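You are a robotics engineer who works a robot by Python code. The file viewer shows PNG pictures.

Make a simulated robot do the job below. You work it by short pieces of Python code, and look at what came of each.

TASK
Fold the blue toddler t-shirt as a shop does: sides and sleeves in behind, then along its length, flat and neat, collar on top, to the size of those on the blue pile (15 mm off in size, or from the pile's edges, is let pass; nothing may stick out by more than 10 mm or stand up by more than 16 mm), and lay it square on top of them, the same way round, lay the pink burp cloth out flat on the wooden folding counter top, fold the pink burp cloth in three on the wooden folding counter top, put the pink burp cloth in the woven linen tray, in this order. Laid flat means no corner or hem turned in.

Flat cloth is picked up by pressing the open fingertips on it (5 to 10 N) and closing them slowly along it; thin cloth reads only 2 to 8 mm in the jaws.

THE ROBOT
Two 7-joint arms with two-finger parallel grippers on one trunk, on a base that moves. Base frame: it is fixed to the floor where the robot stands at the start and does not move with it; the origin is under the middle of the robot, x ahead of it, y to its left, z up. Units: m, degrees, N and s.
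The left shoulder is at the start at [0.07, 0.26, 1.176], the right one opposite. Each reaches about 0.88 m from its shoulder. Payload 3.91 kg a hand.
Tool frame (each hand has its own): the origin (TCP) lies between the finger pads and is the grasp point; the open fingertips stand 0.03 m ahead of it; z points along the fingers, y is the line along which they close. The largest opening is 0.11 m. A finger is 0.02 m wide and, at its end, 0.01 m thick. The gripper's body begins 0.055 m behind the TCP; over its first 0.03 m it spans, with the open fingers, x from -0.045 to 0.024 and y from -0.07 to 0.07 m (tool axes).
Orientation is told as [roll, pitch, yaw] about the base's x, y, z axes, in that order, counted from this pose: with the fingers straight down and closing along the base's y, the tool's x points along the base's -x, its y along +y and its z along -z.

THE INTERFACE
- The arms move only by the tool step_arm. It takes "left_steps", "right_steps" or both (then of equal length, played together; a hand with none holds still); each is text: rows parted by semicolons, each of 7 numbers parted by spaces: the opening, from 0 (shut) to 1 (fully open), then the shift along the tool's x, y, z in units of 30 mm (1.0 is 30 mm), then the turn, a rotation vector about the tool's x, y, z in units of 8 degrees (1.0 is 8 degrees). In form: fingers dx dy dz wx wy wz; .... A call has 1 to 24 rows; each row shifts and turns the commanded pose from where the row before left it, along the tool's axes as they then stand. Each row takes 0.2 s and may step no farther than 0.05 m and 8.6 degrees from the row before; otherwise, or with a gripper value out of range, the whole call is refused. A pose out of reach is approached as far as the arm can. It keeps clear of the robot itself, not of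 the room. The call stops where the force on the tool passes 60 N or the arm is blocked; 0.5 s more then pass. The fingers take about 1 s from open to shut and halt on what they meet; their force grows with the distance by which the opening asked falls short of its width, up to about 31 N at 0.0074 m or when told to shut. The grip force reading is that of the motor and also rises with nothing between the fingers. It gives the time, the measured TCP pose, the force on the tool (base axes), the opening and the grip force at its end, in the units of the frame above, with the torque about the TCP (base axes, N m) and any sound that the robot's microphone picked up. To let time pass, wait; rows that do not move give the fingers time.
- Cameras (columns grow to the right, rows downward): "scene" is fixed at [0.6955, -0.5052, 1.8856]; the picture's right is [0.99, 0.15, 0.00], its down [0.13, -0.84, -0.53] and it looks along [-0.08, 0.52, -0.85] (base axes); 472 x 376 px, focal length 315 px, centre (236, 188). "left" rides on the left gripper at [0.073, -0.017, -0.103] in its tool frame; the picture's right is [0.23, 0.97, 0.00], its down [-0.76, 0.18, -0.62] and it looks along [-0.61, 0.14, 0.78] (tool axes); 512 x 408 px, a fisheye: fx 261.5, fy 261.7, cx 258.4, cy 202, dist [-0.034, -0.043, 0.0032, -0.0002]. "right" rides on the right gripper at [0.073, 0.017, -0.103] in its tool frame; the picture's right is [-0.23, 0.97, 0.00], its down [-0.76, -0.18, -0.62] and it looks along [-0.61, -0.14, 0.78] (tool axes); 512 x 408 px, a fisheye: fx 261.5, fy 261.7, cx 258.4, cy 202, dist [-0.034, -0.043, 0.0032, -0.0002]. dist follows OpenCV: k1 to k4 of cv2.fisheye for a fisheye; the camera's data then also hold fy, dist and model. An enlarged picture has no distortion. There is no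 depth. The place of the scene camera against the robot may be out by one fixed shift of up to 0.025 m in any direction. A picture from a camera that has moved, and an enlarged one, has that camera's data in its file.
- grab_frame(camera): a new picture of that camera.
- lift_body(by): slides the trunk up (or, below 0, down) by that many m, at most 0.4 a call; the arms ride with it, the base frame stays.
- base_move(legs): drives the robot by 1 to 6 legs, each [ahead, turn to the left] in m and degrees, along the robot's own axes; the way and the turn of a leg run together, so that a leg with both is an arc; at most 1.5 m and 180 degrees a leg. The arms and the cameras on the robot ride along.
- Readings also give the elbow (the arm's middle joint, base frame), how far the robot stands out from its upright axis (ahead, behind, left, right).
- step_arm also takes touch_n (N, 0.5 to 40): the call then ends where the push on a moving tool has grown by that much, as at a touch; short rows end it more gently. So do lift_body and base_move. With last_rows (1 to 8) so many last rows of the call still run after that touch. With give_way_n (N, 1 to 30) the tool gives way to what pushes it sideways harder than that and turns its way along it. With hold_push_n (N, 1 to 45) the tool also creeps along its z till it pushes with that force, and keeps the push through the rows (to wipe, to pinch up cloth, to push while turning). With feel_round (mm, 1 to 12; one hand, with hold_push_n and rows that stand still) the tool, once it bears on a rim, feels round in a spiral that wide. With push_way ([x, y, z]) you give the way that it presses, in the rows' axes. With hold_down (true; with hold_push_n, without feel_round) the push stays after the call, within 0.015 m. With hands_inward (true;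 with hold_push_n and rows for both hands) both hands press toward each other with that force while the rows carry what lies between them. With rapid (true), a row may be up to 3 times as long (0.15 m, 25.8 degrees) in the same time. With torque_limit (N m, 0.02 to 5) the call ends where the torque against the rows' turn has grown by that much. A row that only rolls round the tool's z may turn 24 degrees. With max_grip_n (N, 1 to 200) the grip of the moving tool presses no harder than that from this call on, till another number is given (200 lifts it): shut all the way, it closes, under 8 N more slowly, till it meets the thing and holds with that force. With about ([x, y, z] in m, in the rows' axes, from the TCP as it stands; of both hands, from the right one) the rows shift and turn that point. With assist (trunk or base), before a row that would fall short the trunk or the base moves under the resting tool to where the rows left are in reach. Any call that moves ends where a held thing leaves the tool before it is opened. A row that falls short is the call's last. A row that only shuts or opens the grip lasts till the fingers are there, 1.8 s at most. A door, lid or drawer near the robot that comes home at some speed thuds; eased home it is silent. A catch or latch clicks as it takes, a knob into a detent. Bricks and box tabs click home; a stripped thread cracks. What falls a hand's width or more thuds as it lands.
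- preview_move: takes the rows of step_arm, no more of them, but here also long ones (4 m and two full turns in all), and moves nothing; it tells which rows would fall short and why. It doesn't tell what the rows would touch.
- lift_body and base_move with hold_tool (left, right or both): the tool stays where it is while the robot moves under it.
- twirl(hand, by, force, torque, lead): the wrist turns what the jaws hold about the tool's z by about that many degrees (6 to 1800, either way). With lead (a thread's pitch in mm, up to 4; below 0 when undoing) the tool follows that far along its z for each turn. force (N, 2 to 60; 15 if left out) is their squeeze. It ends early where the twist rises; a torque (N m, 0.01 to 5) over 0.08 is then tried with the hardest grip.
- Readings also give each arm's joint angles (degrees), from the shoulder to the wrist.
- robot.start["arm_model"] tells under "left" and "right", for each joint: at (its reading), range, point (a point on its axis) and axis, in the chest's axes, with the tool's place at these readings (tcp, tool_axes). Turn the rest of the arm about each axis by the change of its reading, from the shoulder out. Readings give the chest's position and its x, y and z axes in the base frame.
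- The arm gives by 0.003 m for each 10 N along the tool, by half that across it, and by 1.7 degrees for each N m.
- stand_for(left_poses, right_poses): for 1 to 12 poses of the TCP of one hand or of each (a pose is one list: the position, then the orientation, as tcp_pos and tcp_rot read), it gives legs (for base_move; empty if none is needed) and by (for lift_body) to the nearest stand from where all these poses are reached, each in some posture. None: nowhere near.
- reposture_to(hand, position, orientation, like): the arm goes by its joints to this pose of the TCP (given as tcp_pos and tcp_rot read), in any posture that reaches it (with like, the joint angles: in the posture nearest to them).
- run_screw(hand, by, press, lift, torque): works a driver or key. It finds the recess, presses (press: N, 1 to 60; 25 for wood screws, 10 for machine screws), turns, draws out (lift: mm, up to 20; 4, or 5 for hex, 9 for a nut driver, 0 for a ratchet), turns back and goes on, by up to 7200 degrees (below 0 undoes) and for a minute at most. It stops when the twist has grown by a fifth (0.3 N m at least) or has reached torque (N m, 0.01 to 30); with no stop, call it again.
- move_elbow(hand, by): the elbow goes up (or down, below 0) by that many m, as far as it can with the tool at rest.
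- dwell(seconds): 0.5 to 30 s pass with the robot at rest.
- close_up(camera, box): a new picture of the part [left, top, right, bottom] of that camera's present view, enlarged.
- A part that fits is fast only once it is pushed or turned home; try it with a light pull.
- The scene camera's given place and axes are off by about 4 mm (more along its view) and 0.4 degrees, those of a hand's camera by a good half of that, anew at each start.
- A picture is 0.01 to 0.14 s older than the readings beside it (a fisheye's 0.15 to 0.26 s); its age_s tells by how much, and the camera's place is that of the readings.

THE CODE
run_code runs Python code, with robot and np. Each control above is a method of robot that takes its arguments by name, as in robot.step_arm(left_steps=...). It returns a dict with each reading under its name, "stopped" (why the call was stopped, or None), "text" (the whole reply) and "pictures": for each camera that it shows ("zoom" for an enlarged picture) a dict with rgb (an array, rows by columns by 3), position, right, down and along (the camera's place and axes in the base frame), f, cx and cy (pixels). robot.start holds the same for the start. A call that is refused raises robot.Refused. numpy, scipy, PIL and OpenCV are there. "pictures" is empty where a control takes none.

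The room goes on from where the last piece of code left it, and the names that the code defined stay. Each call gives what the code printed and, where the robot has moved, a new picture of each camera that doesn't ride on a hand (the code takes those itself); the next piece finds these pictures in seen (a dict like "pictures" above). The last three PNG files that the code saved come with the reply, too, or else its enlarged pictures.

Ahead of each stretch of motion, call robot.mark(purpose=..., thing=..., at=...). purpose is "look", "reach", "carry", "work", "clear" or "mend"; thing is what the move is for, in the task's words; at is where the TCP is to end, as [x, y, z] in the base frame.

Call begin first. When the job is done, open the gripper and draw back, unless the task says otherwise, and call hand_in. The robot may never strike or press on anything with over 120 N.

Request:
begin()

```text
The code runs in /workdir/runs/start0.
time: 0.0
left_tcp_pos: [0.387, 0.5013, 1.1573]
left_tcp_rot: [0.0, -0.1, 0.0]
left_force: [0.0, 0.0, 0.0]
left_moment: [0.0, 0.0, 0.0]
left_opening: 0.11
left_gripper_force: 0.0
left_joint angles: [-8.1, 133.5, 12.9, 109.7, -74.1, 40.4, 124.0]
left_elbow: [0.137, 0.53, 1.435]
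right_tcp_pos: [0.3161, 0.0236, 1.1625]
right_tcp_rot: [0.0, 0.0, -0.1]
right_force: [0.0, 0.0, 0.0]
right_moment: [0.0, 0.0, 0.0]
right_opening: 0.11
right_gripper_force: 0.0
right_joint angles: [135.5, 0.0, -85.6, 114.8, -70.3, 42.0, -145.6]
right_elbow: [0.334, -0.229, 1.448]
trunk travel left (down, up): [-0.686, 0.254]
robot x, y, heading: [0.0006, -0.0006, 0.0]
stands out: [0.44, 0.28, 0.61, 0.32]
chest position: [0.0002, 0.0003, 1.1762]
chest axes: [[1.0, 0.0, -0.0001], [0.0, 1.0, -0.0002], [0.0001, 0.0002, 1.0]]
at 0 s; pictures: scene
```

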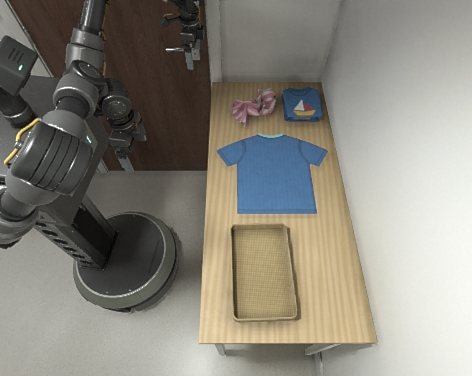

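```python
import json
print(robot.start.keys())
for k,v in robot.start.items():
    if k not in('pictures',): print(k, v if k!='text' else '')
p=robot.start['pictures']['scene']
print({k:(v if k!='rgb' else v.shape) for k,v in p.items()})
z1=robot.close_up(camera='scene',box=[200,70,350,190])
z2=robot.close_up(camera='scene',box=[200,115,350,235])
z3=robot.close_up(camera='scene',box=[265,75,340,135])
print({k:(v if k!='rgb' else v.shape) for k,v in z1['pictures']['zoom'].items()})
```

```text
dict_keys(['stopped', 'text', 'time', 'left_tcp_pos', 'left_tcp_rot', 'left_force', 'left_moment', 'left_opening', 'left_gripper_force', 'left_joint angles', 'left_elbow', 'right_tcp_pos', 'right_tcp_rot', 'right_force', 'right_moment', 'right_opening', 'right_gripper_force', 'right_joint angles', 'right_elbow', 'trunk travel left (down, up)', 'robot x, y, heading', 'stands out', 'chest position', 'chest axes', 'pictures', 'arm_model'])
stopped None
text 
time 0.0
left_tcp_pos [0.387, 0.5013, 1.1573]
left_tcp_rot [0.0, -0.1, 0.0]
left_force [0.0, 0.0, 0.0]
left_moment [0.0, 0.0, 0.0]
left_opening 0.11
left_gripper_force 0.0
left_joint angles [-8.1, 133.5, 12.9, 109.7, -74.1, 40.4, 124.0]
left_elbow [0.137, 0.53, 1.435]
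right_tcp_pos [0.3161, 0.0236, 1.1625]
right_tcp_rot [0.0, 0.0, -0.1]
right_force [0.0, 0.0, 0.0]
right_moment [0.0, 0.0, 0.0]
right_opening 0.11
right_gripper_force 0.0
right_joint angles [135.5, 0.0, -85.6, 114.8, -70.3, 42.0, -145.6]
right_elbow [0.334, -0.229, 1.448]
trunk travel left (down, up) [-0.686, 0.254]
robot x, y, heading [0.0006, -0.0006, 0.0]
stands out [0.44, 0.28, 0.61, 0.32]
chest position [0.0002, 0.0003, 1.1762]
chest axes [[1.0, 0.0, -0.0001], [0.0, 1.0, -0.0002], [0.0001, 0.0002, 1.0]]
arm_model {'left': {'at': [-8.08, 133.45, 12.92, 109.75, -74.13, 40.37, 123.95], 'range': [[-66.0, 170.0], [-23.0, 147.0], [-147.0, 147.0], [2.0, 144.0], [-84.0, 84.0], [-115.0, 115.0], [-172.0, 172.0]], 'point': [[0.0698, 0.1875, 0.0001], [0.0698, 0.2599, 0.0001], [0.0808, 0.3423, 0.0775], [0.137, 0.5297, 0.2586], [0.3584, 0.4588, 0.2305], [0.3865, 0.5006, 0.1715], [0.3865, 0.5006, 0.1165]], 'axis': [[0.0, -1.0, -0.0002], [0.9901, 0.0, -0.1404], [-0.0966, -0.7258, -0.6811], [0.122, 0.6705, -0.7318], [-0.4247, -0.6312, -0.6491], [-0.8296, 0.5584, -0.0002], [-0.0012, -0.0013, 1.0]], 'slides': [False, False, False, False, False, False, False], 'tcp': [0.3867, 0.5008, -0.0185], 'tool_axes': [[-1.0, -0.0001, -0.0012], [-0.0001, 1.0, 0.0013], [0.0012, 0.0013, -1.0]]}, 'right': {'at': [135.46, -0.02, -85.62, 114.79, -70.28, 41.99, -145.63], 'range': [[-66.0, 170.0], [-23.0, 147.0], [-147.0, 147.0], [2.0, 144.0], [-84.0, 84.0], [-115.0, 115.0], [-172.0, 172.0]], 'point': [[0.0698, -0.1881, 0.0], [0.0698, -0.2604, 0.0], [0.1494, -0.2604, 0.0809], [0.3335, -0.2294, 0.2714], [0.2728, -0.0064, 0.2341], [0.3157, 0.0229, 0.1765], [0.3157, 0.0229, 0.1215]], 'axis': [[0.0, -1.0, -0.0002], [0.7128, 0.0002, -0.7013], [0.7013, 0.0002, 0.7128], [-0.7107, -0.0765, 0.6993], [0.6138, 0.4182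, 0.6696], [-0.5634, 0.8262, 0.0004], [0.0004, 0.0008, -1.0]], 'slides': [False, False, False, False, False, False, False], 'tcp': [0.3157, 0.023, -0.0135], 'tool_axes': [[-1.0, 0.0015, -0.0004], [0.0015, 1.0, 0.0008], [0.0004, 0.0008, -1.0]]}}
{'position': array([ 0.6955, -0.5052,  1.8856]), 'right': array([0.9889, 0.1488, 0.    ]), 'down': array([ 0.1262, -0.8387, -0.5297]), 'along': array([-0.0788,  0.5238, -0.8482]), 'f': 314.7, 'cx': 236.0, 'cy': 188.0, 'age_s': 0.079, 'rgb': (376, 472, 3)}
{'position': array([ 0.6955, -0.5052,  1.8856]), 'right': array([0.9889, 0.1488, 0.    ]), 'down': array([ 0.1262, -0.8387, -0.5297]), 'along': array([-0.0788,  0.5238, -0.8482]), 'f': 986.1, 'cx': 113.8, 'cy': 369.7, 'age_s': 0.079, 'rgb': (376, 472, 3)}
at 0 s; pictures: 002_zoom.png, 003_zoom.png, 004_zoom.png
```

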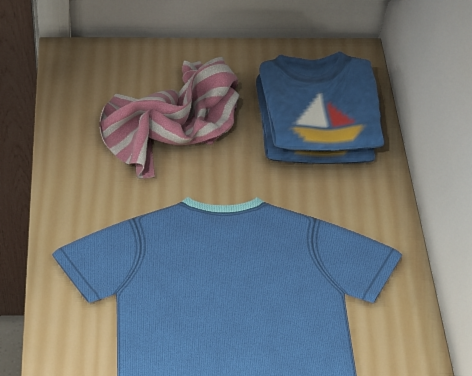

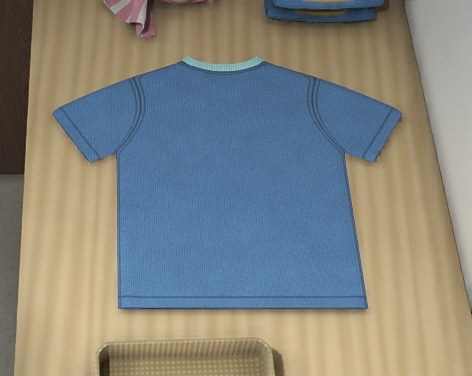

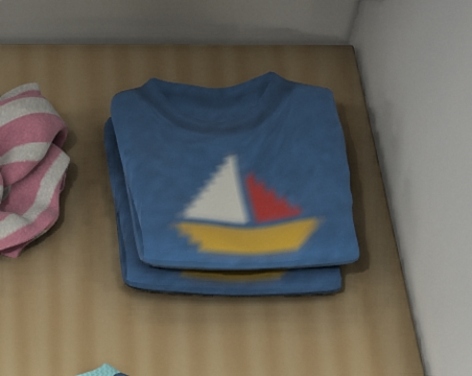

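```python
from PIL import Image
import cv2
L0=robot.grab_frame(camera='left')['pictures']['left']
R0=robot.grab_frame(camera='right')['pictures']['right']
S0=robot.grab_frame(camera='scene')['pictures']['scene']
print({k:(v if k!='rgb' else v.shape) for k,v in L0.items()})
print({k:(v if k!='rgb' else v.shape) for k,v in R0.items()})
def save(p,name,s=2):
    im=Image.fromarray(p['rgb'] if isinstance(p,dict) else p)
    im=im.resize((int(im.width*s),int(im.height*s)),Image.LANCZOS); im.save(name)
save(L0,'L0.png');save(R0,'R0.png');save(S0,'S0.png',2.5)
```

```text
{'position': array([0.3136, 0.4842, 1.2598]), 'right': array([-0.2271,  0.9739, -0.002 ]), 'down': array([0.7609, 0.1787, 0.6238]), 'along': array([ 0.6079,  0.14  , -0.7816]), 'f': 261.5, 'cx': 258.4, 'cy': 202.0, 'fy': 261.7, 'dist': array([-0.034 , -0.043 ,  0.0032, -0.0002]), 'model': 'fisheye', 'age_s': 0.233, 'rgb': (408, 512, 3)}
{'position': array([0.2428, 0.0412, 1.2661]), 'right': array([ 0.229 ,  0.9734, -0.0023]), 'down': array([ 0.761 , -0.1776,  0.624 ]), 'along': array([ 0.6071, -0.1446, -0.7814]), 'f': 261.5, 'cx': 258.4, 'cy': 202.0, 'fy': 261.7, 'dist': array([-0.034 , -0.043 ,  0.0032, -0.0002]), 'model': 'fisheye', 'age_s': 0.199, 'rgb': (408, 512, 3)}
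at 0 s; pictures: L0.png, R0.png, S0.png
```

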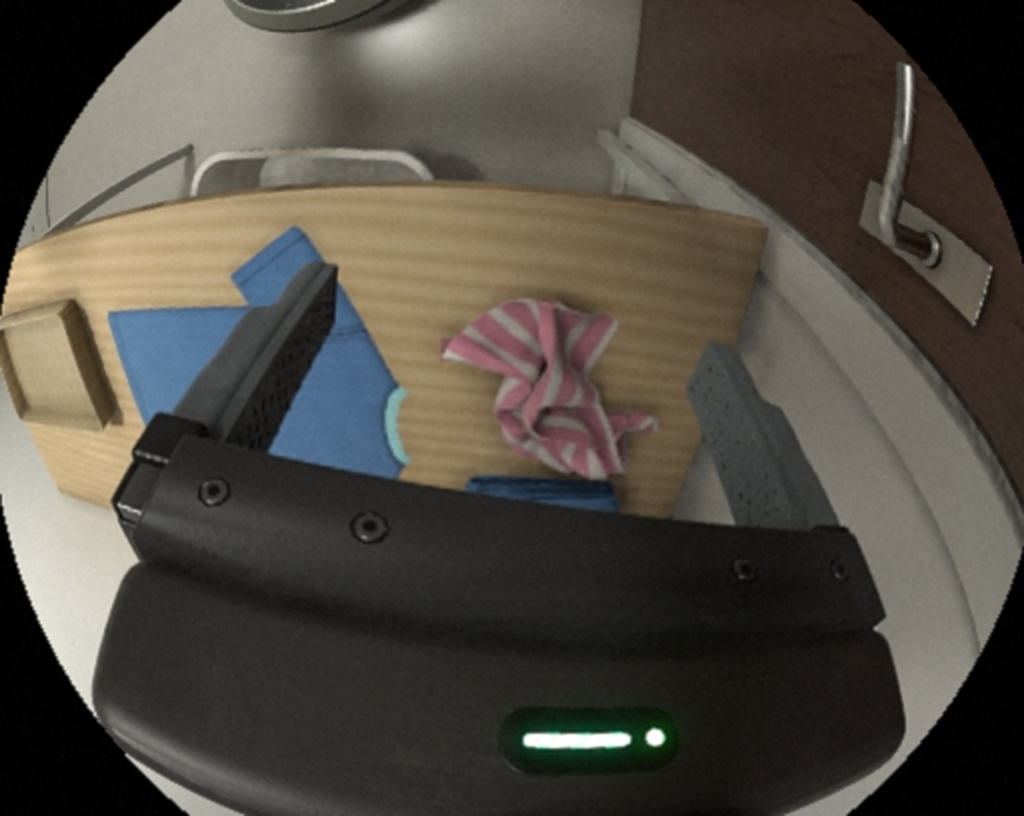

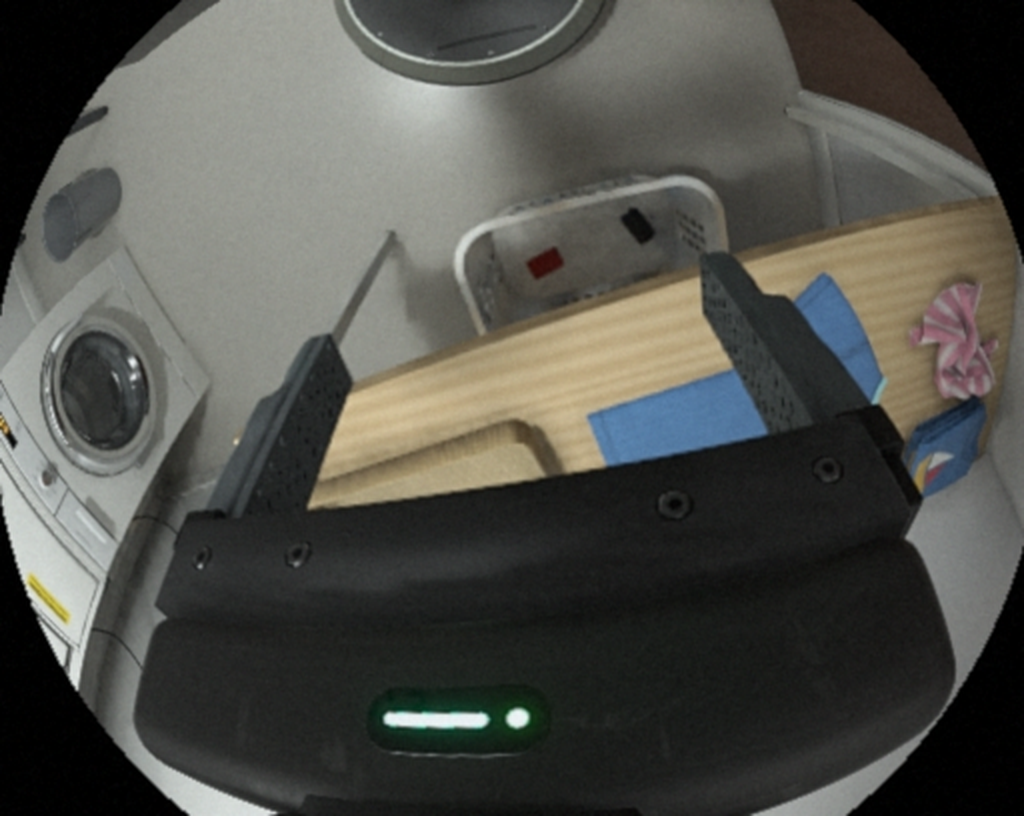

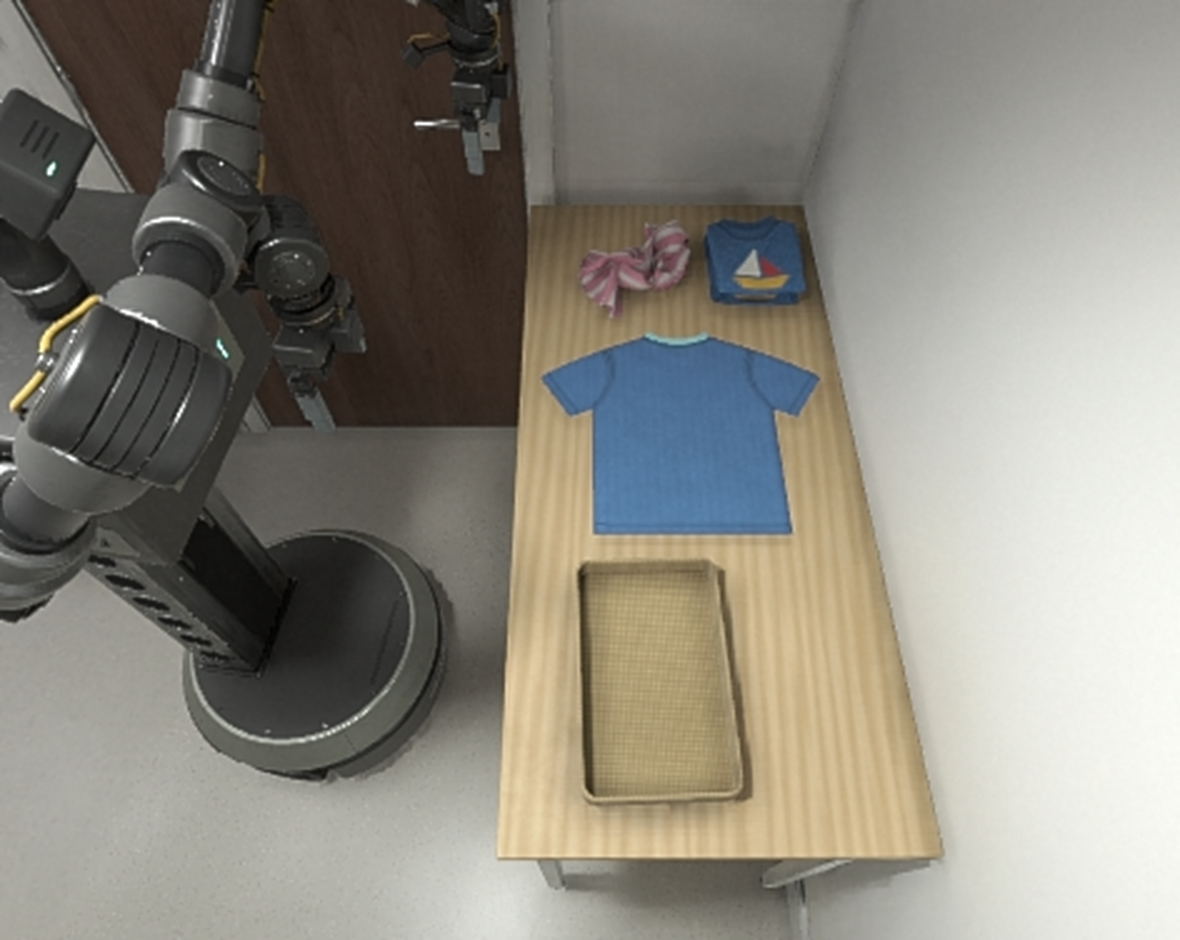

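```python
def ray(p,u,v):
    x=(u-p['cx'])/p['f']; y=(v-p['cy'])/p.get('fy',p['f'])
    if p.get('model')=='fisheye':
        td=np.hypot(x,y); k=p['dist']; t=td
        for _ in range(20):
            f=t*(1+k[0]*t**2+k[1]*t**4+k[2]*t**6+k[3]*t**8)-td
            d=1+3*k[0]*t**2+5*k[1]*t**4+7*k[2]*t**6+9*k[3]*t**8
            t-=f/d
        s=np.sin(t)/max(td,1e-9); d=np.array([x*s,y*s,np.cos(t)])
    else:
        d=np.array([x,y,1.]); d/=np.linalg.norm(d)
    return np.array(p['position']), d[0]*np.array(p['right'])+d[1]*np.array(p['down'])+d[2]*np.array(p['along'])
def proj(p,P):
    P=np.asarray(P,float); q=P-np.array(p['position'])
    x=q@np.array(p['right']); y=q@np.array(p['down']); z=q@np.array(p['along'])
    if p.get('model')=='fisheye':
        r=np.hypot(x,y); t=np.arctan2(r,z); k=p['dist']
        td=t*(1+k[0]*t**2+k[1]*t**4+k[2]*t**6+k[3]*t**8); s=td/np.maximum(r,1e-9)
        return np.stack([p['cx']+p['f']*x*s,p['cy']+p['fy']*y*s],-1)
    return np.stack([p['cx']+p['f']*x/z,p['cy']+p.get('fy',p['f'])*y/z],-1)
def onz(p,u,v,z):
    o,d=ray(p,u,v); return o+d*(z-o[2])/d[2]
def tri(rs):
    A=np.zeros((3,3));b=np.zeros(3)
    for o,d in rs:
        M=np.eye(3)-np.outer(d,d);A+=M;b+=M@o
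    X=np.linalg.solve(A,b)
    return X,[np.linalg.norm(np.cross(X-o,d)) for o,d in rs]
print('sleeve tip',tri([ray(L0,297/2,227/2),ray(R0,826/2,273/2)]), tri([ray(L0,297/2,227/2),ray(R0,826/2,273/2),ray(S0,542/2.5,378/2.5)]))
print('hem',tri([ray(L0,109/2,312/2),ray(R0,587/2,415/2)]), tri([ray(L0,109/2,312/2),ray(R0,587/2,415/2),ray(S0,594/2.5,533/2.5)]))
ZL=robot.close_up(camera='left',box=[40,100,220,244])['pictures']['zoom']
ZR=robot.close_up(camera='right',box=[280,110,460,254])['pictures']['zoom']
ZL2=robot.close_up(camera='left',box=[200,90,400,260])['pictures']['zoom']
save(ZL,'a.png');save(ZR,'b.png');save(ZL2,'c.png')
print({k:(v if k!='rgb' else v.shape) for k,v in ZL.items()})
```

```text
sleeve tip (array([0.49410455, 0.31675823, 0.82051396]), [np.float64(0.002622399718296308), np.float64(0.002622908542016065)]) (array([0.49061148, 0.31730607, 0.82648014]), [np.float64(0.0037427527014196604), np.float64(0.0040697218971902), np.float64(0.003138440706391971)])
hem (array([0.62946612, 0.03080061, 0.8154265 ]), [np.float64(0.0023777007845741894), np.float64(0.002380720810601914)]) (array([0.62163592, 0.03630827, 0.82486756]), [np.float64(0.0043991162545498775), np.float64(0.005397508900614803), np.float64(0.0034444500275341698)])
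{'position': array([0.3136, 0.4842, 1.2598]), 'right': array([-0.2271,  0.9739, -0.002 ]), 'down': array([0.7609, 0.1787, 0.6238]), 'along': array([ 0.6079,  0.14  , -0.7816]), 'f': 411.8, 'cx': 573.1, 'cy': 340.7, 'age_s': 0.233, 'rgb': (512, 512, 3)}
at 0 s; pictures: a.png, b.png, c.png
```

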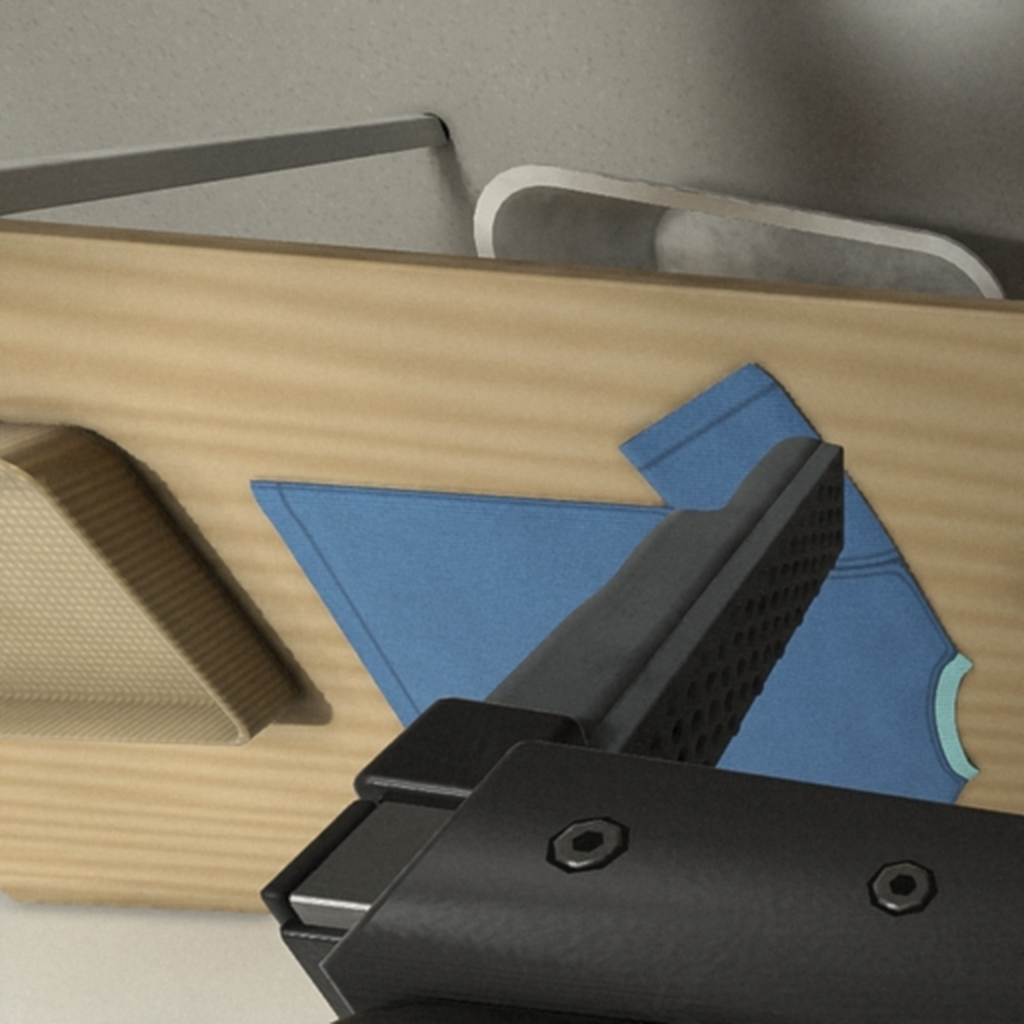

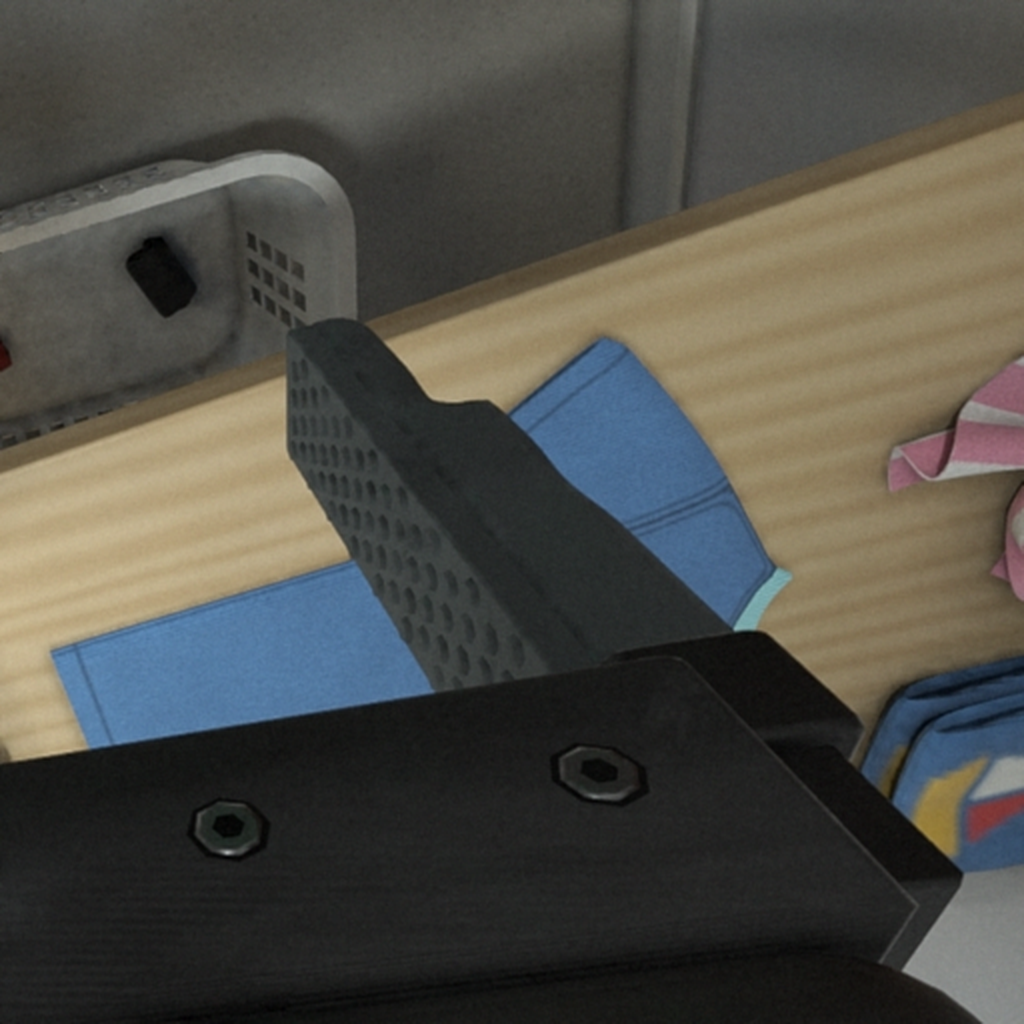

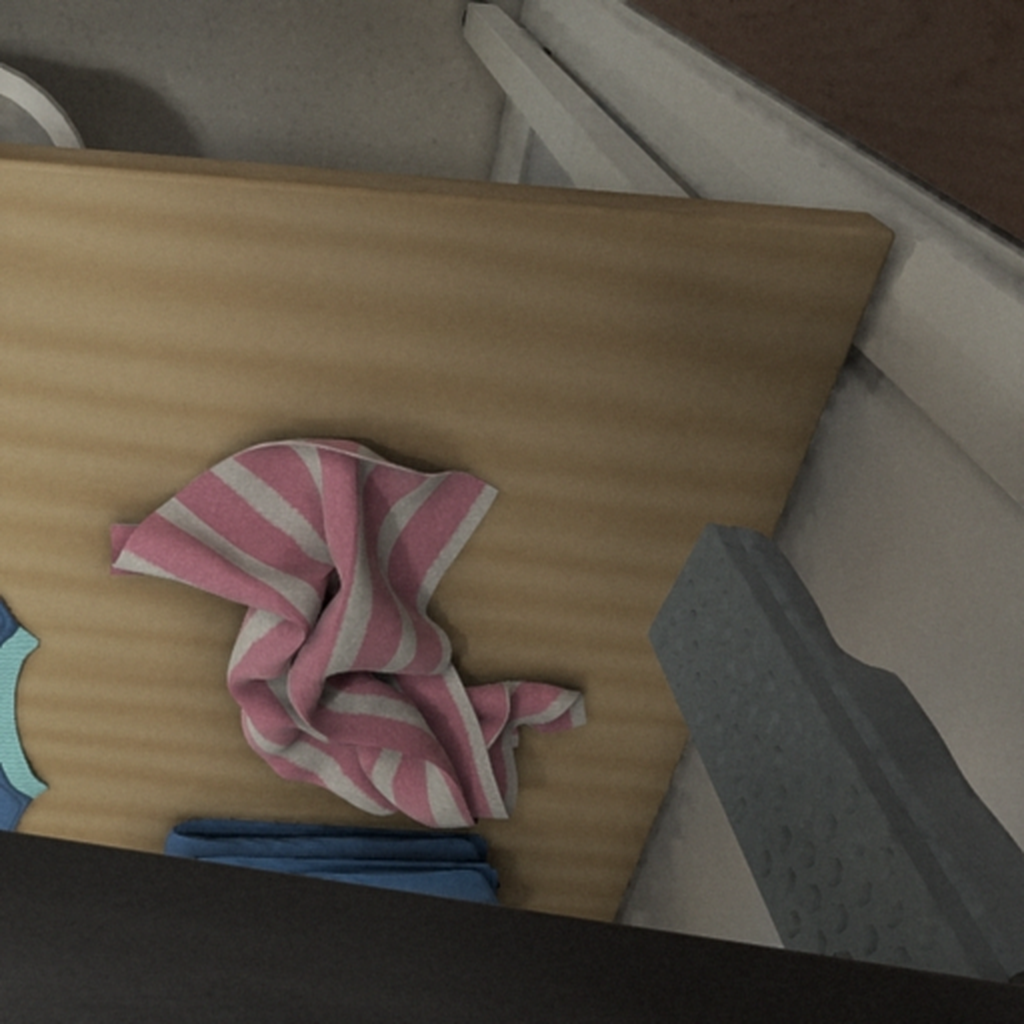

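```python
pts={'hem':((250,481),(51,651)),'tip':((753,363),(606,337)),'collar':((974,664),(793,575))}
for k,(a,b) in pts.items():
    print(k,tri([ray(ZL,a[0]/2-.25,a[1]/2-.25),ray(ZR,b[0]/2-.25,b[1]/2-.25)]))
Z2=z2['pictures']['zoom']; Z1=z1['pictures']['zoom'];Z3=z3['pictures']['zoom']
for z in(0.81,0.82,0.83):
  print(z,onz(Z2,118,309,z),onz(Z2,52,112,z),onz(Z2,185,56,z))
for z in (0.82,):
  for nm,(u,v) in dict(NL=(498,857),NR=(942,857),FL=(531,206),FR=(804,206)).items(): print(nm,onz(S0,u/2.5-.3,v/2.5-.3,z))
```

```text
hem (array([0.62660129, 0.03104206, 0.81940545]), [np.float64(0.0029236476843737), np.float64(0.0029260287391717783)])
tip (array([0.49292211, 0.3150154 , 0.81979445]), [np.float64(0.0021281300553656884), np.float64(0.002128801703164784)])
collar (array([0.6667875 , 0.44677871, 0.81737452]), [np.float64(0.002008783959146056), np.float64(0.0020086602551026944)])
0.81 [0.61789355 0.04523397 0.81      ] [0.48228594 0.33517921 0.81      ] [0.65349754 0.46503397 0.81      ]
0.82 [0.61861506 0.04011651 0.82      ] [0.48426822 0.32736609 0.82      ] [0.65388805 0.45601357 0.82      ]
0.83 [0.61933658 0.03499905 0.83      ] [0.4862505  0.31955297 0.83      ] [0.65427855 0.44699317 0.83      ]
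NL [ 0.56721068 -0.41433369  0.82      ]
NR [ 1.10381471 -0.33359076  0.82      ]
FL [0.38316048 0.75887233 0.82      ]
FR [0.92895604 0.8409983  0.82      ]
at 0 s; pictures: none, as the robot has not moved
```

```python
TH=np.radians(8.56); EU=np.array([np.cos(TH),np.sin(TH),0]); EV=np.array([-np.sin(TH),np.cos(TH),0]); EZ=np.array([0,0,1.])
ZT=0.82
SHIFT=np.array([0.008,-0.010,0.0])
def W(u,v,z): return u*EU+v*EV+z*EZ
def T(P): P=np.asarray(P); return np.array([P@EU,P@EV,P[2]])
def fix(p):
    q=dict(p)
    if abs(p['position'][2]-1.8856)<1e-3: q['position']=np.array(p['position'])+SHIFT
    return q
from PIL import ImageDraw
def ortho(p,u0,u1,v0,v1,z=None,res=0.0006,grid=0.05,name=None,marks=()):
    z=ZT if z is None else z
    p=fix(p)
    us=np.arange(u0,u1,res); vs=np.arange(v1,v0,-res)
    U,V=np.meshgrid(us,vs); P=U[...,None]*EU+V[...,None]*EV+z*EZ
    px=proj(p,P).astype(np.float32)
    im=cv2.remap(p['rgb'],px[...,0]-.5,px[...,1]-.5,cv2.INTER_CUBIC)
    raw=im.copy()
    if name:
        I=Image.fromarray(im); d=ImageDraw.Draw(I,'RGBA')
        if grid:
            for u in np.arange(np.ceil(u0/grid)*grid,u1,grid):
                x=(u-u0)/res; d.line([x,0,x,I.height],fill=(255,255,255,70)); d.text((x+2,2),'%.2f'%u,fill=(255,255,0,255))
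            for v in np.arange(np.ceil(v0/grid)*grid,v1,grid):
                y=(v1-v)/res; d.line([0,y,I.width,y],fill=(255,255,255,70)); d.text((2,y+2),'%.2f'%v,fill=(255,255,0,255))
        for m in marks:
            x=(m[0]-u0)/res;y=(v1-m[1])/res; d.ellipse([x-3,y-3,x+3,y+3],outline=(255,0,0,255))
        I.save(name)
    return raw
ortho(S0,0.45,1.1,-0.55,0.75,res=0.0012,name='a.png')
ortho(Z2,0.48,1.08,-0.1,0.42,name='b.png')
ortho(Z3,0.78,1.08,0.40,0.72,z=0.85,res=0.0004,grid=0.02,name='c.png');
```

```text
at 0 s; pictures: a.png, b.png, c.png
```

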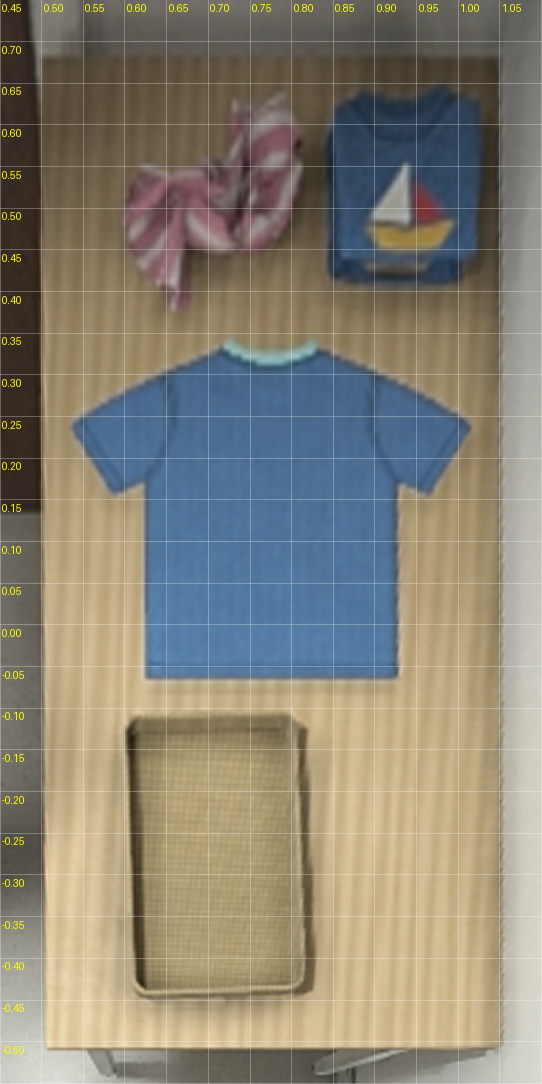

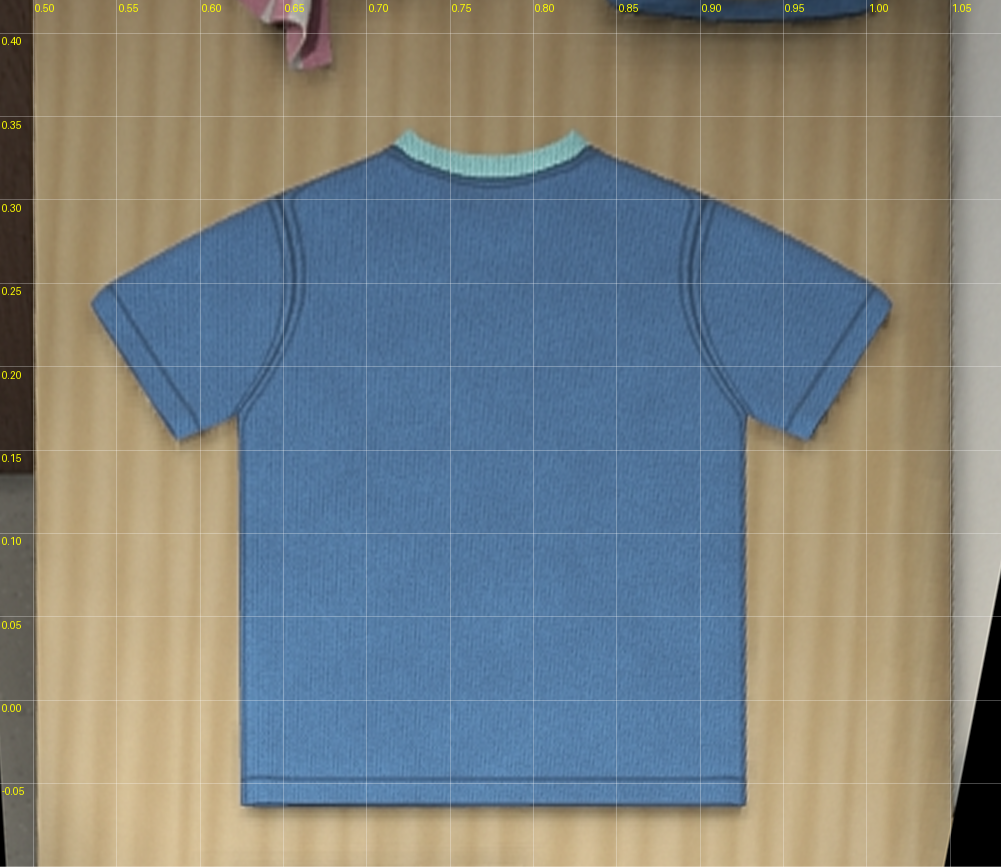

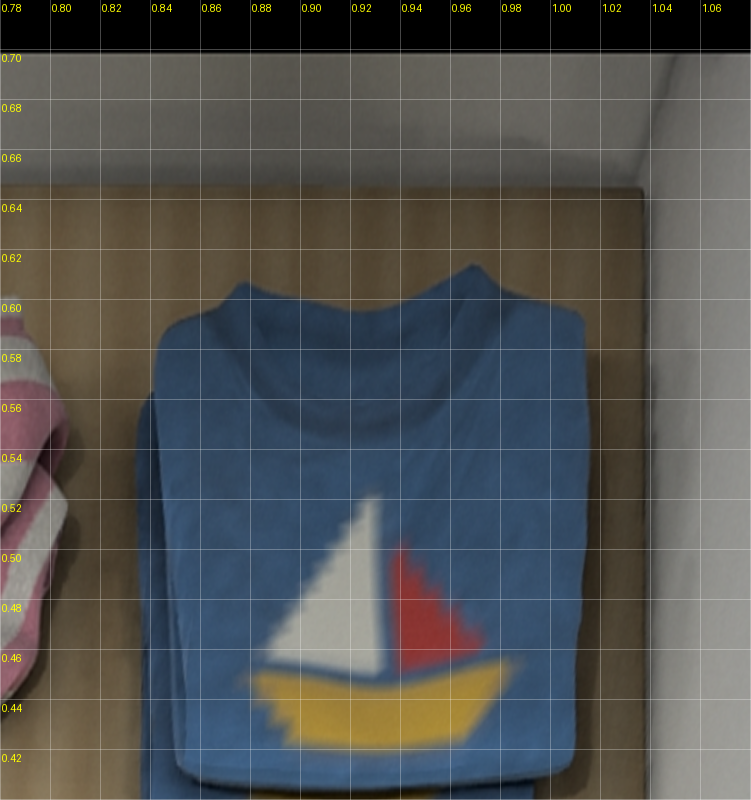

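```python
import time
# basket rim corners
ZL3=robot.close_up(camera='left',box=[80,0,340,130])['pictures']['zoom']
ZR3=robot.close_up(camera='right',box=[170,0,440,190])['pictures']['zoom']
ZR4=robot.close_up(camera='right',box=[430,170,510,260])['pictures']['zoom']
save(ZL3,'a.png');save(ZR3,'b.png');save(ZR4,'c.png')
print('leg foot',T(tri([ray(L0,190/2,147/2),ray(R0,392/2,234/2)])[0]), T(onz(L0,95,73.5,0)),T(onz(R0,196,117,0)))
print('leg2',T(onz(L0,603/2,133/2,0)),T(onz(R0,790/2,110/2,0)))
print('door bottom',T(onz(fix(S0),300/2.5,427/2.5,0)),T(onz(fix(S0),510/2.5,427/2.5,0)))
print('handle',T(tri([ray(L0,905/2,68/2),ray(fix(S0),417/2.5,124/2.5)])[0]),T(tri([ray(L0,888/2,232/2),ray(fix(S0),470/2.5,124/2.5)])[0]))
```

```text
leg foot [ 0.55289973 -0.47684779 -0.02582883] [ 0.55394962 -0.46167193  0.        ] [ 0.5421273  -0.46469681  0.        ]
leg2 [0.54772119 0.64806969 0.        ] [0.54283879 0.64338527 0.        ]
door bottom [-0.22933376  0.71171628  0.        ] [0.38503647 0.71168532 0.        ]
handle [0.3162657  0.63202085 1.0364175 ] [0.41585035 0.61540792 1.05372651]
at 0 s; pictures: a.png, b.png, c.png
```

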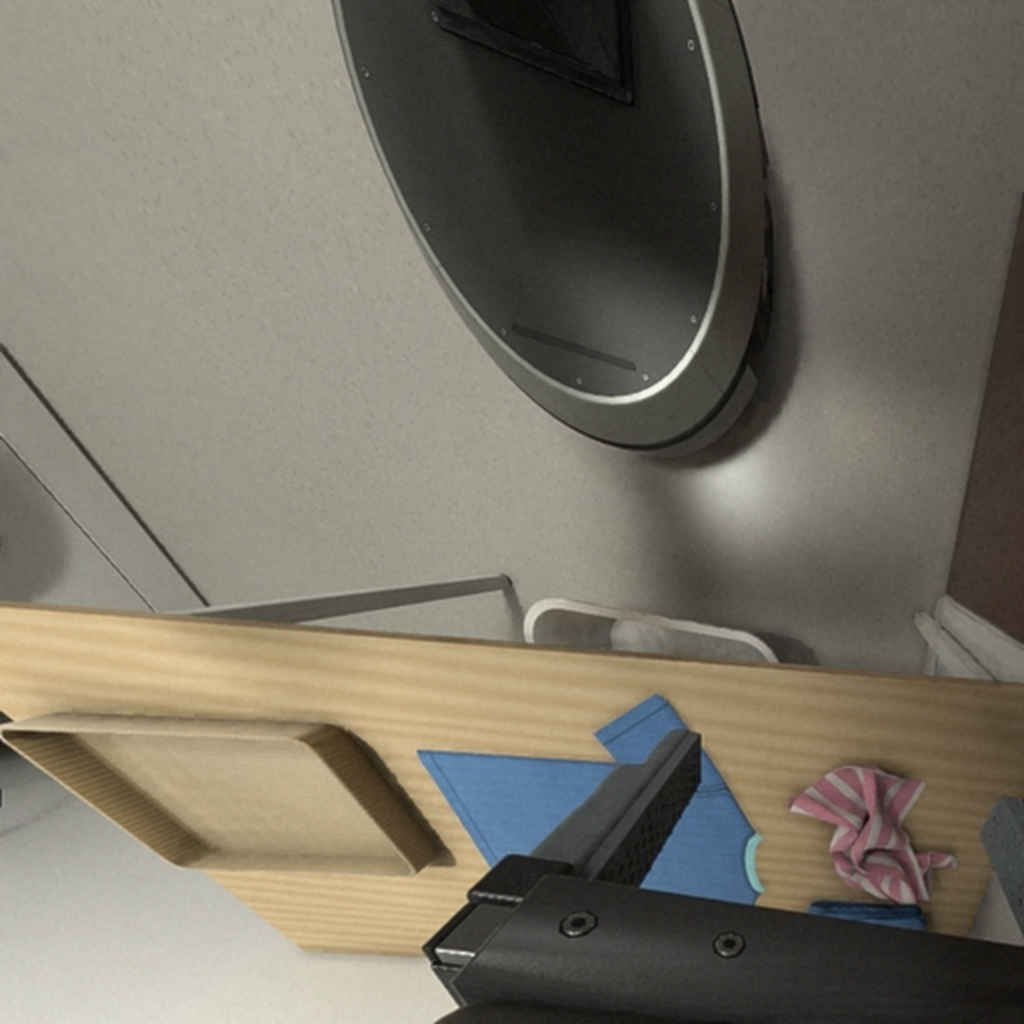

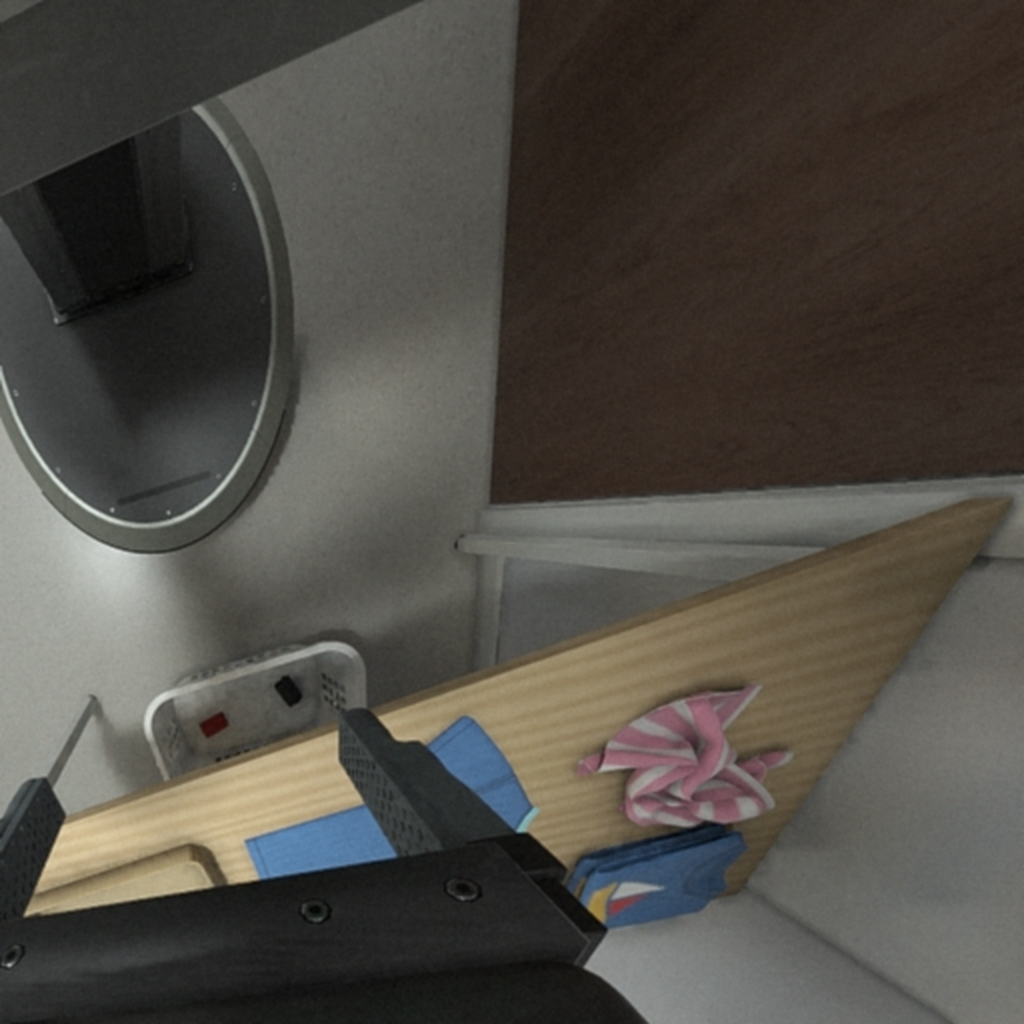

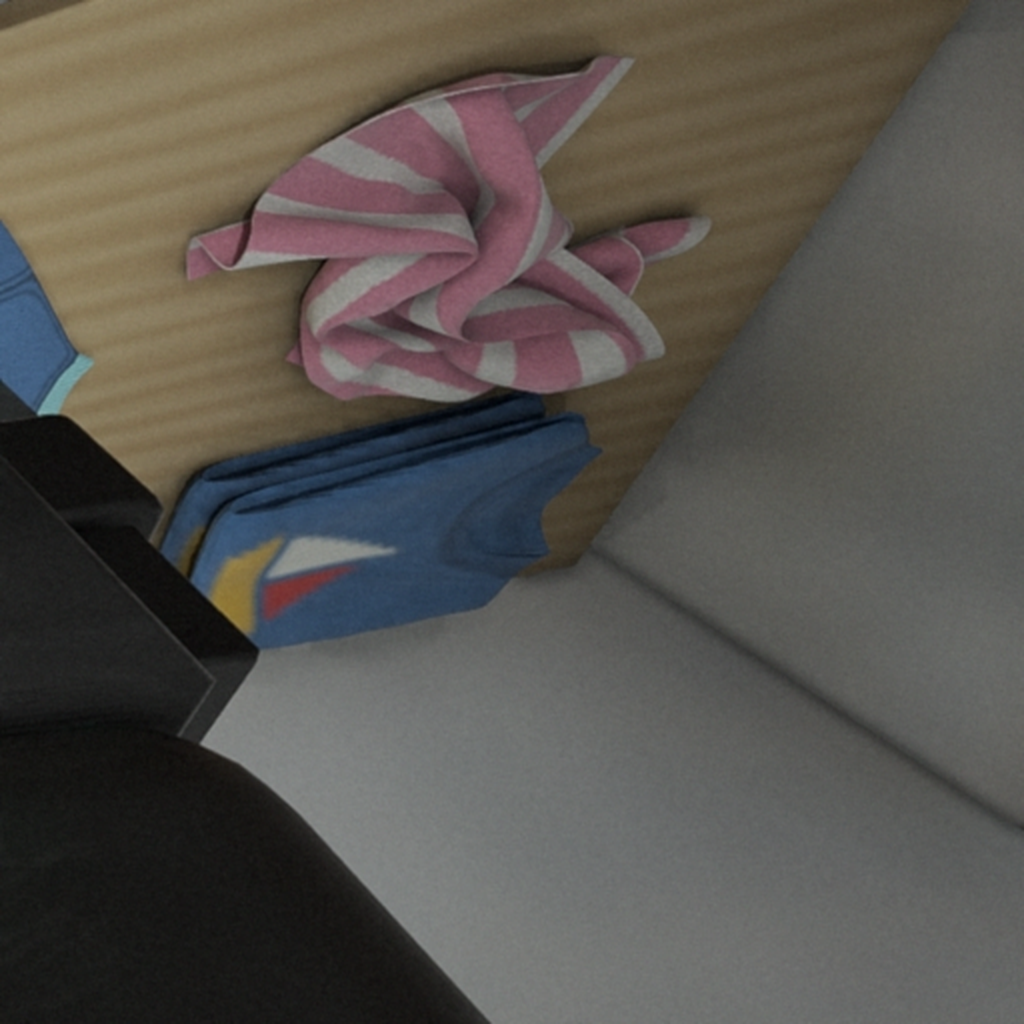

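```python
def R2(p,u,v): return ray(fix(p),u/2,v/2)
def show(n,rs):
    X,e=tri(rs); print(n,np.round(T(X),4),np.round(e,4)); return X
show('basket c1',[R2(ZL,500,180),R2(ZR3,152,700)])
show('basket c2',[R2(ZL,965,255),R2(ZR3,354,651)])
for z in (0.25,0.3,0.35): print(z,T(onz(ZR3,75,347,z)),T(onz(ZR3,168,321,z)),T(onz(ZL,262,82,z)),T(onz(ZL,470,118,z)))
# pile
show('collar L',[R2(ZR4,602,451),ray(fix(Z3),153,78)])
show('collar R',[R2(ZR4,549,554),ray(fix(Z3),272,72)])
show('sail tip',[R2(ZR4,398,550),ray(fix(Z3),234,153)])
show('sail corner',[R2(ZR4,293,537),ray(fix(Z3),178,218)])
show('sail corner2',[R2(ZR4,266,578),ray(fix(Z3),247,225)])
show('shoulder R',[R2(ZR4,484,606),ray(fix(Z3),331,90)])
show('shoulder L',[R2(ZR4,583,418),ray(fix(Z3),112,97)])
show('burp c1',[R2(ZR4,634,60),R2(ZL2,497,490)])
show('burp c2',[R2(ZR4,190,279),R2(ZL2,112,573)])
show('burp c3',[R2(ZR4,710,222),R2(ZL2,585,722)])
show('burp c4',[R2(ZR4,664,352),R2(ZL2,509,818)])
show('table corner',[R2(ZR3,1012,500),R2(ZL2,893,232)])
# base rim
for z in (0.15,0.2,0.25,0.3): print(z,onz(ZR3,75,275,z),onz(ZL3,335,227,z))
```

```text
basket c1 [ 0.5554 -0.2332  0.2542] [0.0094 0.0094]
basket c2 [0.5862 0.2585 0.3299] [0.0052 0.0052]
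0.25 [ 0.53109237 -0.22875886  0.25      ] [0.58429923 0.24146751 0.25      ] [ 0.54822421 -0.20977541  0.25      ] [0.58135285 0.21911328 0.25      ]
0.3 [ 0.51707482 -0.21727572  0.3       ] [0.56766349 0.22981186 0.3       ] [ 0.54000244 -0.1779917   0.3       ] [0.57149072 0.22966067 0.3       ]
0.35 [ 0.50305727 -0.20579258  0.35      ] [0.55102776 0.21815621 0.35      ] [ 0.53178068 -0.14620798  0.35      ] [0.5616286  0.24020807 0.35      ]
collar L [0.8783 0.6096 0.8457] [0.0017 0.0017]
collar R [0.9703 0.613  0.849 ] [0.0014 0.0014]
sail tip [0.9308 0.5227 0.8489] [0.0018 0.0018]
sail corner [0.8804 0.4486 0.8559] [0.0009 0.0009]
sail corner2 [0.9327 0.4513 0.847 ] [0.0004 0.0004]
shoulder R [1.0123 0.5898 0.8517] [0.0012 0.0012]
shoulder L [0.8451 0.5902 0.844 ] [0.0015 0.0015]
burp c1 [0.624  0.5526 0.816 ] [0.0015 0.0015]
burp c2 [0.679  0.3794 0.8216] [0.0019 0.0019]
burp c3 [0.7458 0.6244 0.8223] [0.007 0.007]
burp c4 [0.7846 0.5852 0.8615] [0.0033 0.0033]
table corner [0.5018 0.6844 0.8122] [0.0001 0.0001]
0.15 [ 0.26978277 -0.06728141  0.15      ] [0.27659469 0.11022225 0.15      ]
0.2 [ 0.26857397 -0.06242157  0.2       ] [0.2782619  0.12707113 0.2       ]
0.25 [ 0.26736517 -0.05756172  0.25      ] [0.27992911 0.14392001 0.25      ]
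0.3 [ 0.26615637 -0.05270188  0.3       ] [0.28159631 0.16076889 0.3       ]
at 0 s; pictures: none, as the robot has not moved
```

```python
ims=[]
for z in (0.26,0.30,0.34):
    ortho(ZL3,0.2,0.8,-0.35,0.4,z=z,res=0.002,grid=0.1,name='t1.png'); ortho(ZR3,0.2,0.8,-0.35,0.4,z=z,res=0.002,grid=0.1,name='t2.png')
    ims.append(np.vstack([np.array(Image.open('t1.png')),np.array(Image.open('t2.png'))]))
Image.fromarray(np.hstack(ims)).save('a.png')
import os; os.remove('t1.png'); os.remove('t2.png')
from scipy.spatial.transform import Rotation as Rot, Slerp
AM=robot.start['arm_model']
def fk(hand,q):
    m=AM[hand]; R=np.eye(3); t=np.zeros(3); pts=[]
    for i in range(7):
        p=np.array(m['point'][i]); a=np.array(m['axis'][i]); a=a/np.linalg.norm(a)
        pts.append(R@p+t)
        Ri=Rot.from_rotvec(a*np.radians(q[i]-m['at'][i])).as_matrix()
        t=t+R@(p-Ri@p); R=R@Ri
    return R@np.array(m['tcp'])+t, R@np.array(m['tool_axes']).T, np.array(pts)
for h in('left','right'):
    for q4 in (2,10,20,30):
        p,R,pts=fk(h,[90,0,0,q4,0,0,0]); print(h,q4,np.round(p,3),np.round(np.linalg.norm(pts[5]-pts[1]),4),np.round(pts[3],3),np.round(R[:,0],2))
```

```text
left 2 [0.949 0.26  0.018] 0.689 [0.448 0.26  0.031] [ 0.04  0.   -1.  ]
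left 10 [0.946 0.26  0.088] 0.6909 [0.448 0.26  0.031] [ 0.17  0.   -0.98]
left 20 [0.928 0.26  0.173] 0.6885 [0.448 0.26  0.031] [ 0.34  0.   -0.94]
left 30 [0.896 0.26  0.254] 0.6809 [0.448 0.26  0.031] [ 0.5   0.   -0.87]
right 2 [ 0.949 -0.26   0.018] 0.689 [ 0.448 -0.26   0.031] [ 0.03  0.   -1.  ]
right 10 [ 0.946 -0.26   0.087] 0.6908 [ 0.448 -0.26   0.031] [ 0.17  0.   -0.98]
right 20 [ 0.928 -0.26   0.173] 0.6884 [ 0.448 -0.26   0.031] [ 0.34  0.   -0.94]
right 30 [ 0.896 -0.26   0.254] 0.6809 [ 0.448 -0.26   0.031] [ 0.5   0.   -0.87]
at 0 s; pictures: a.png
```

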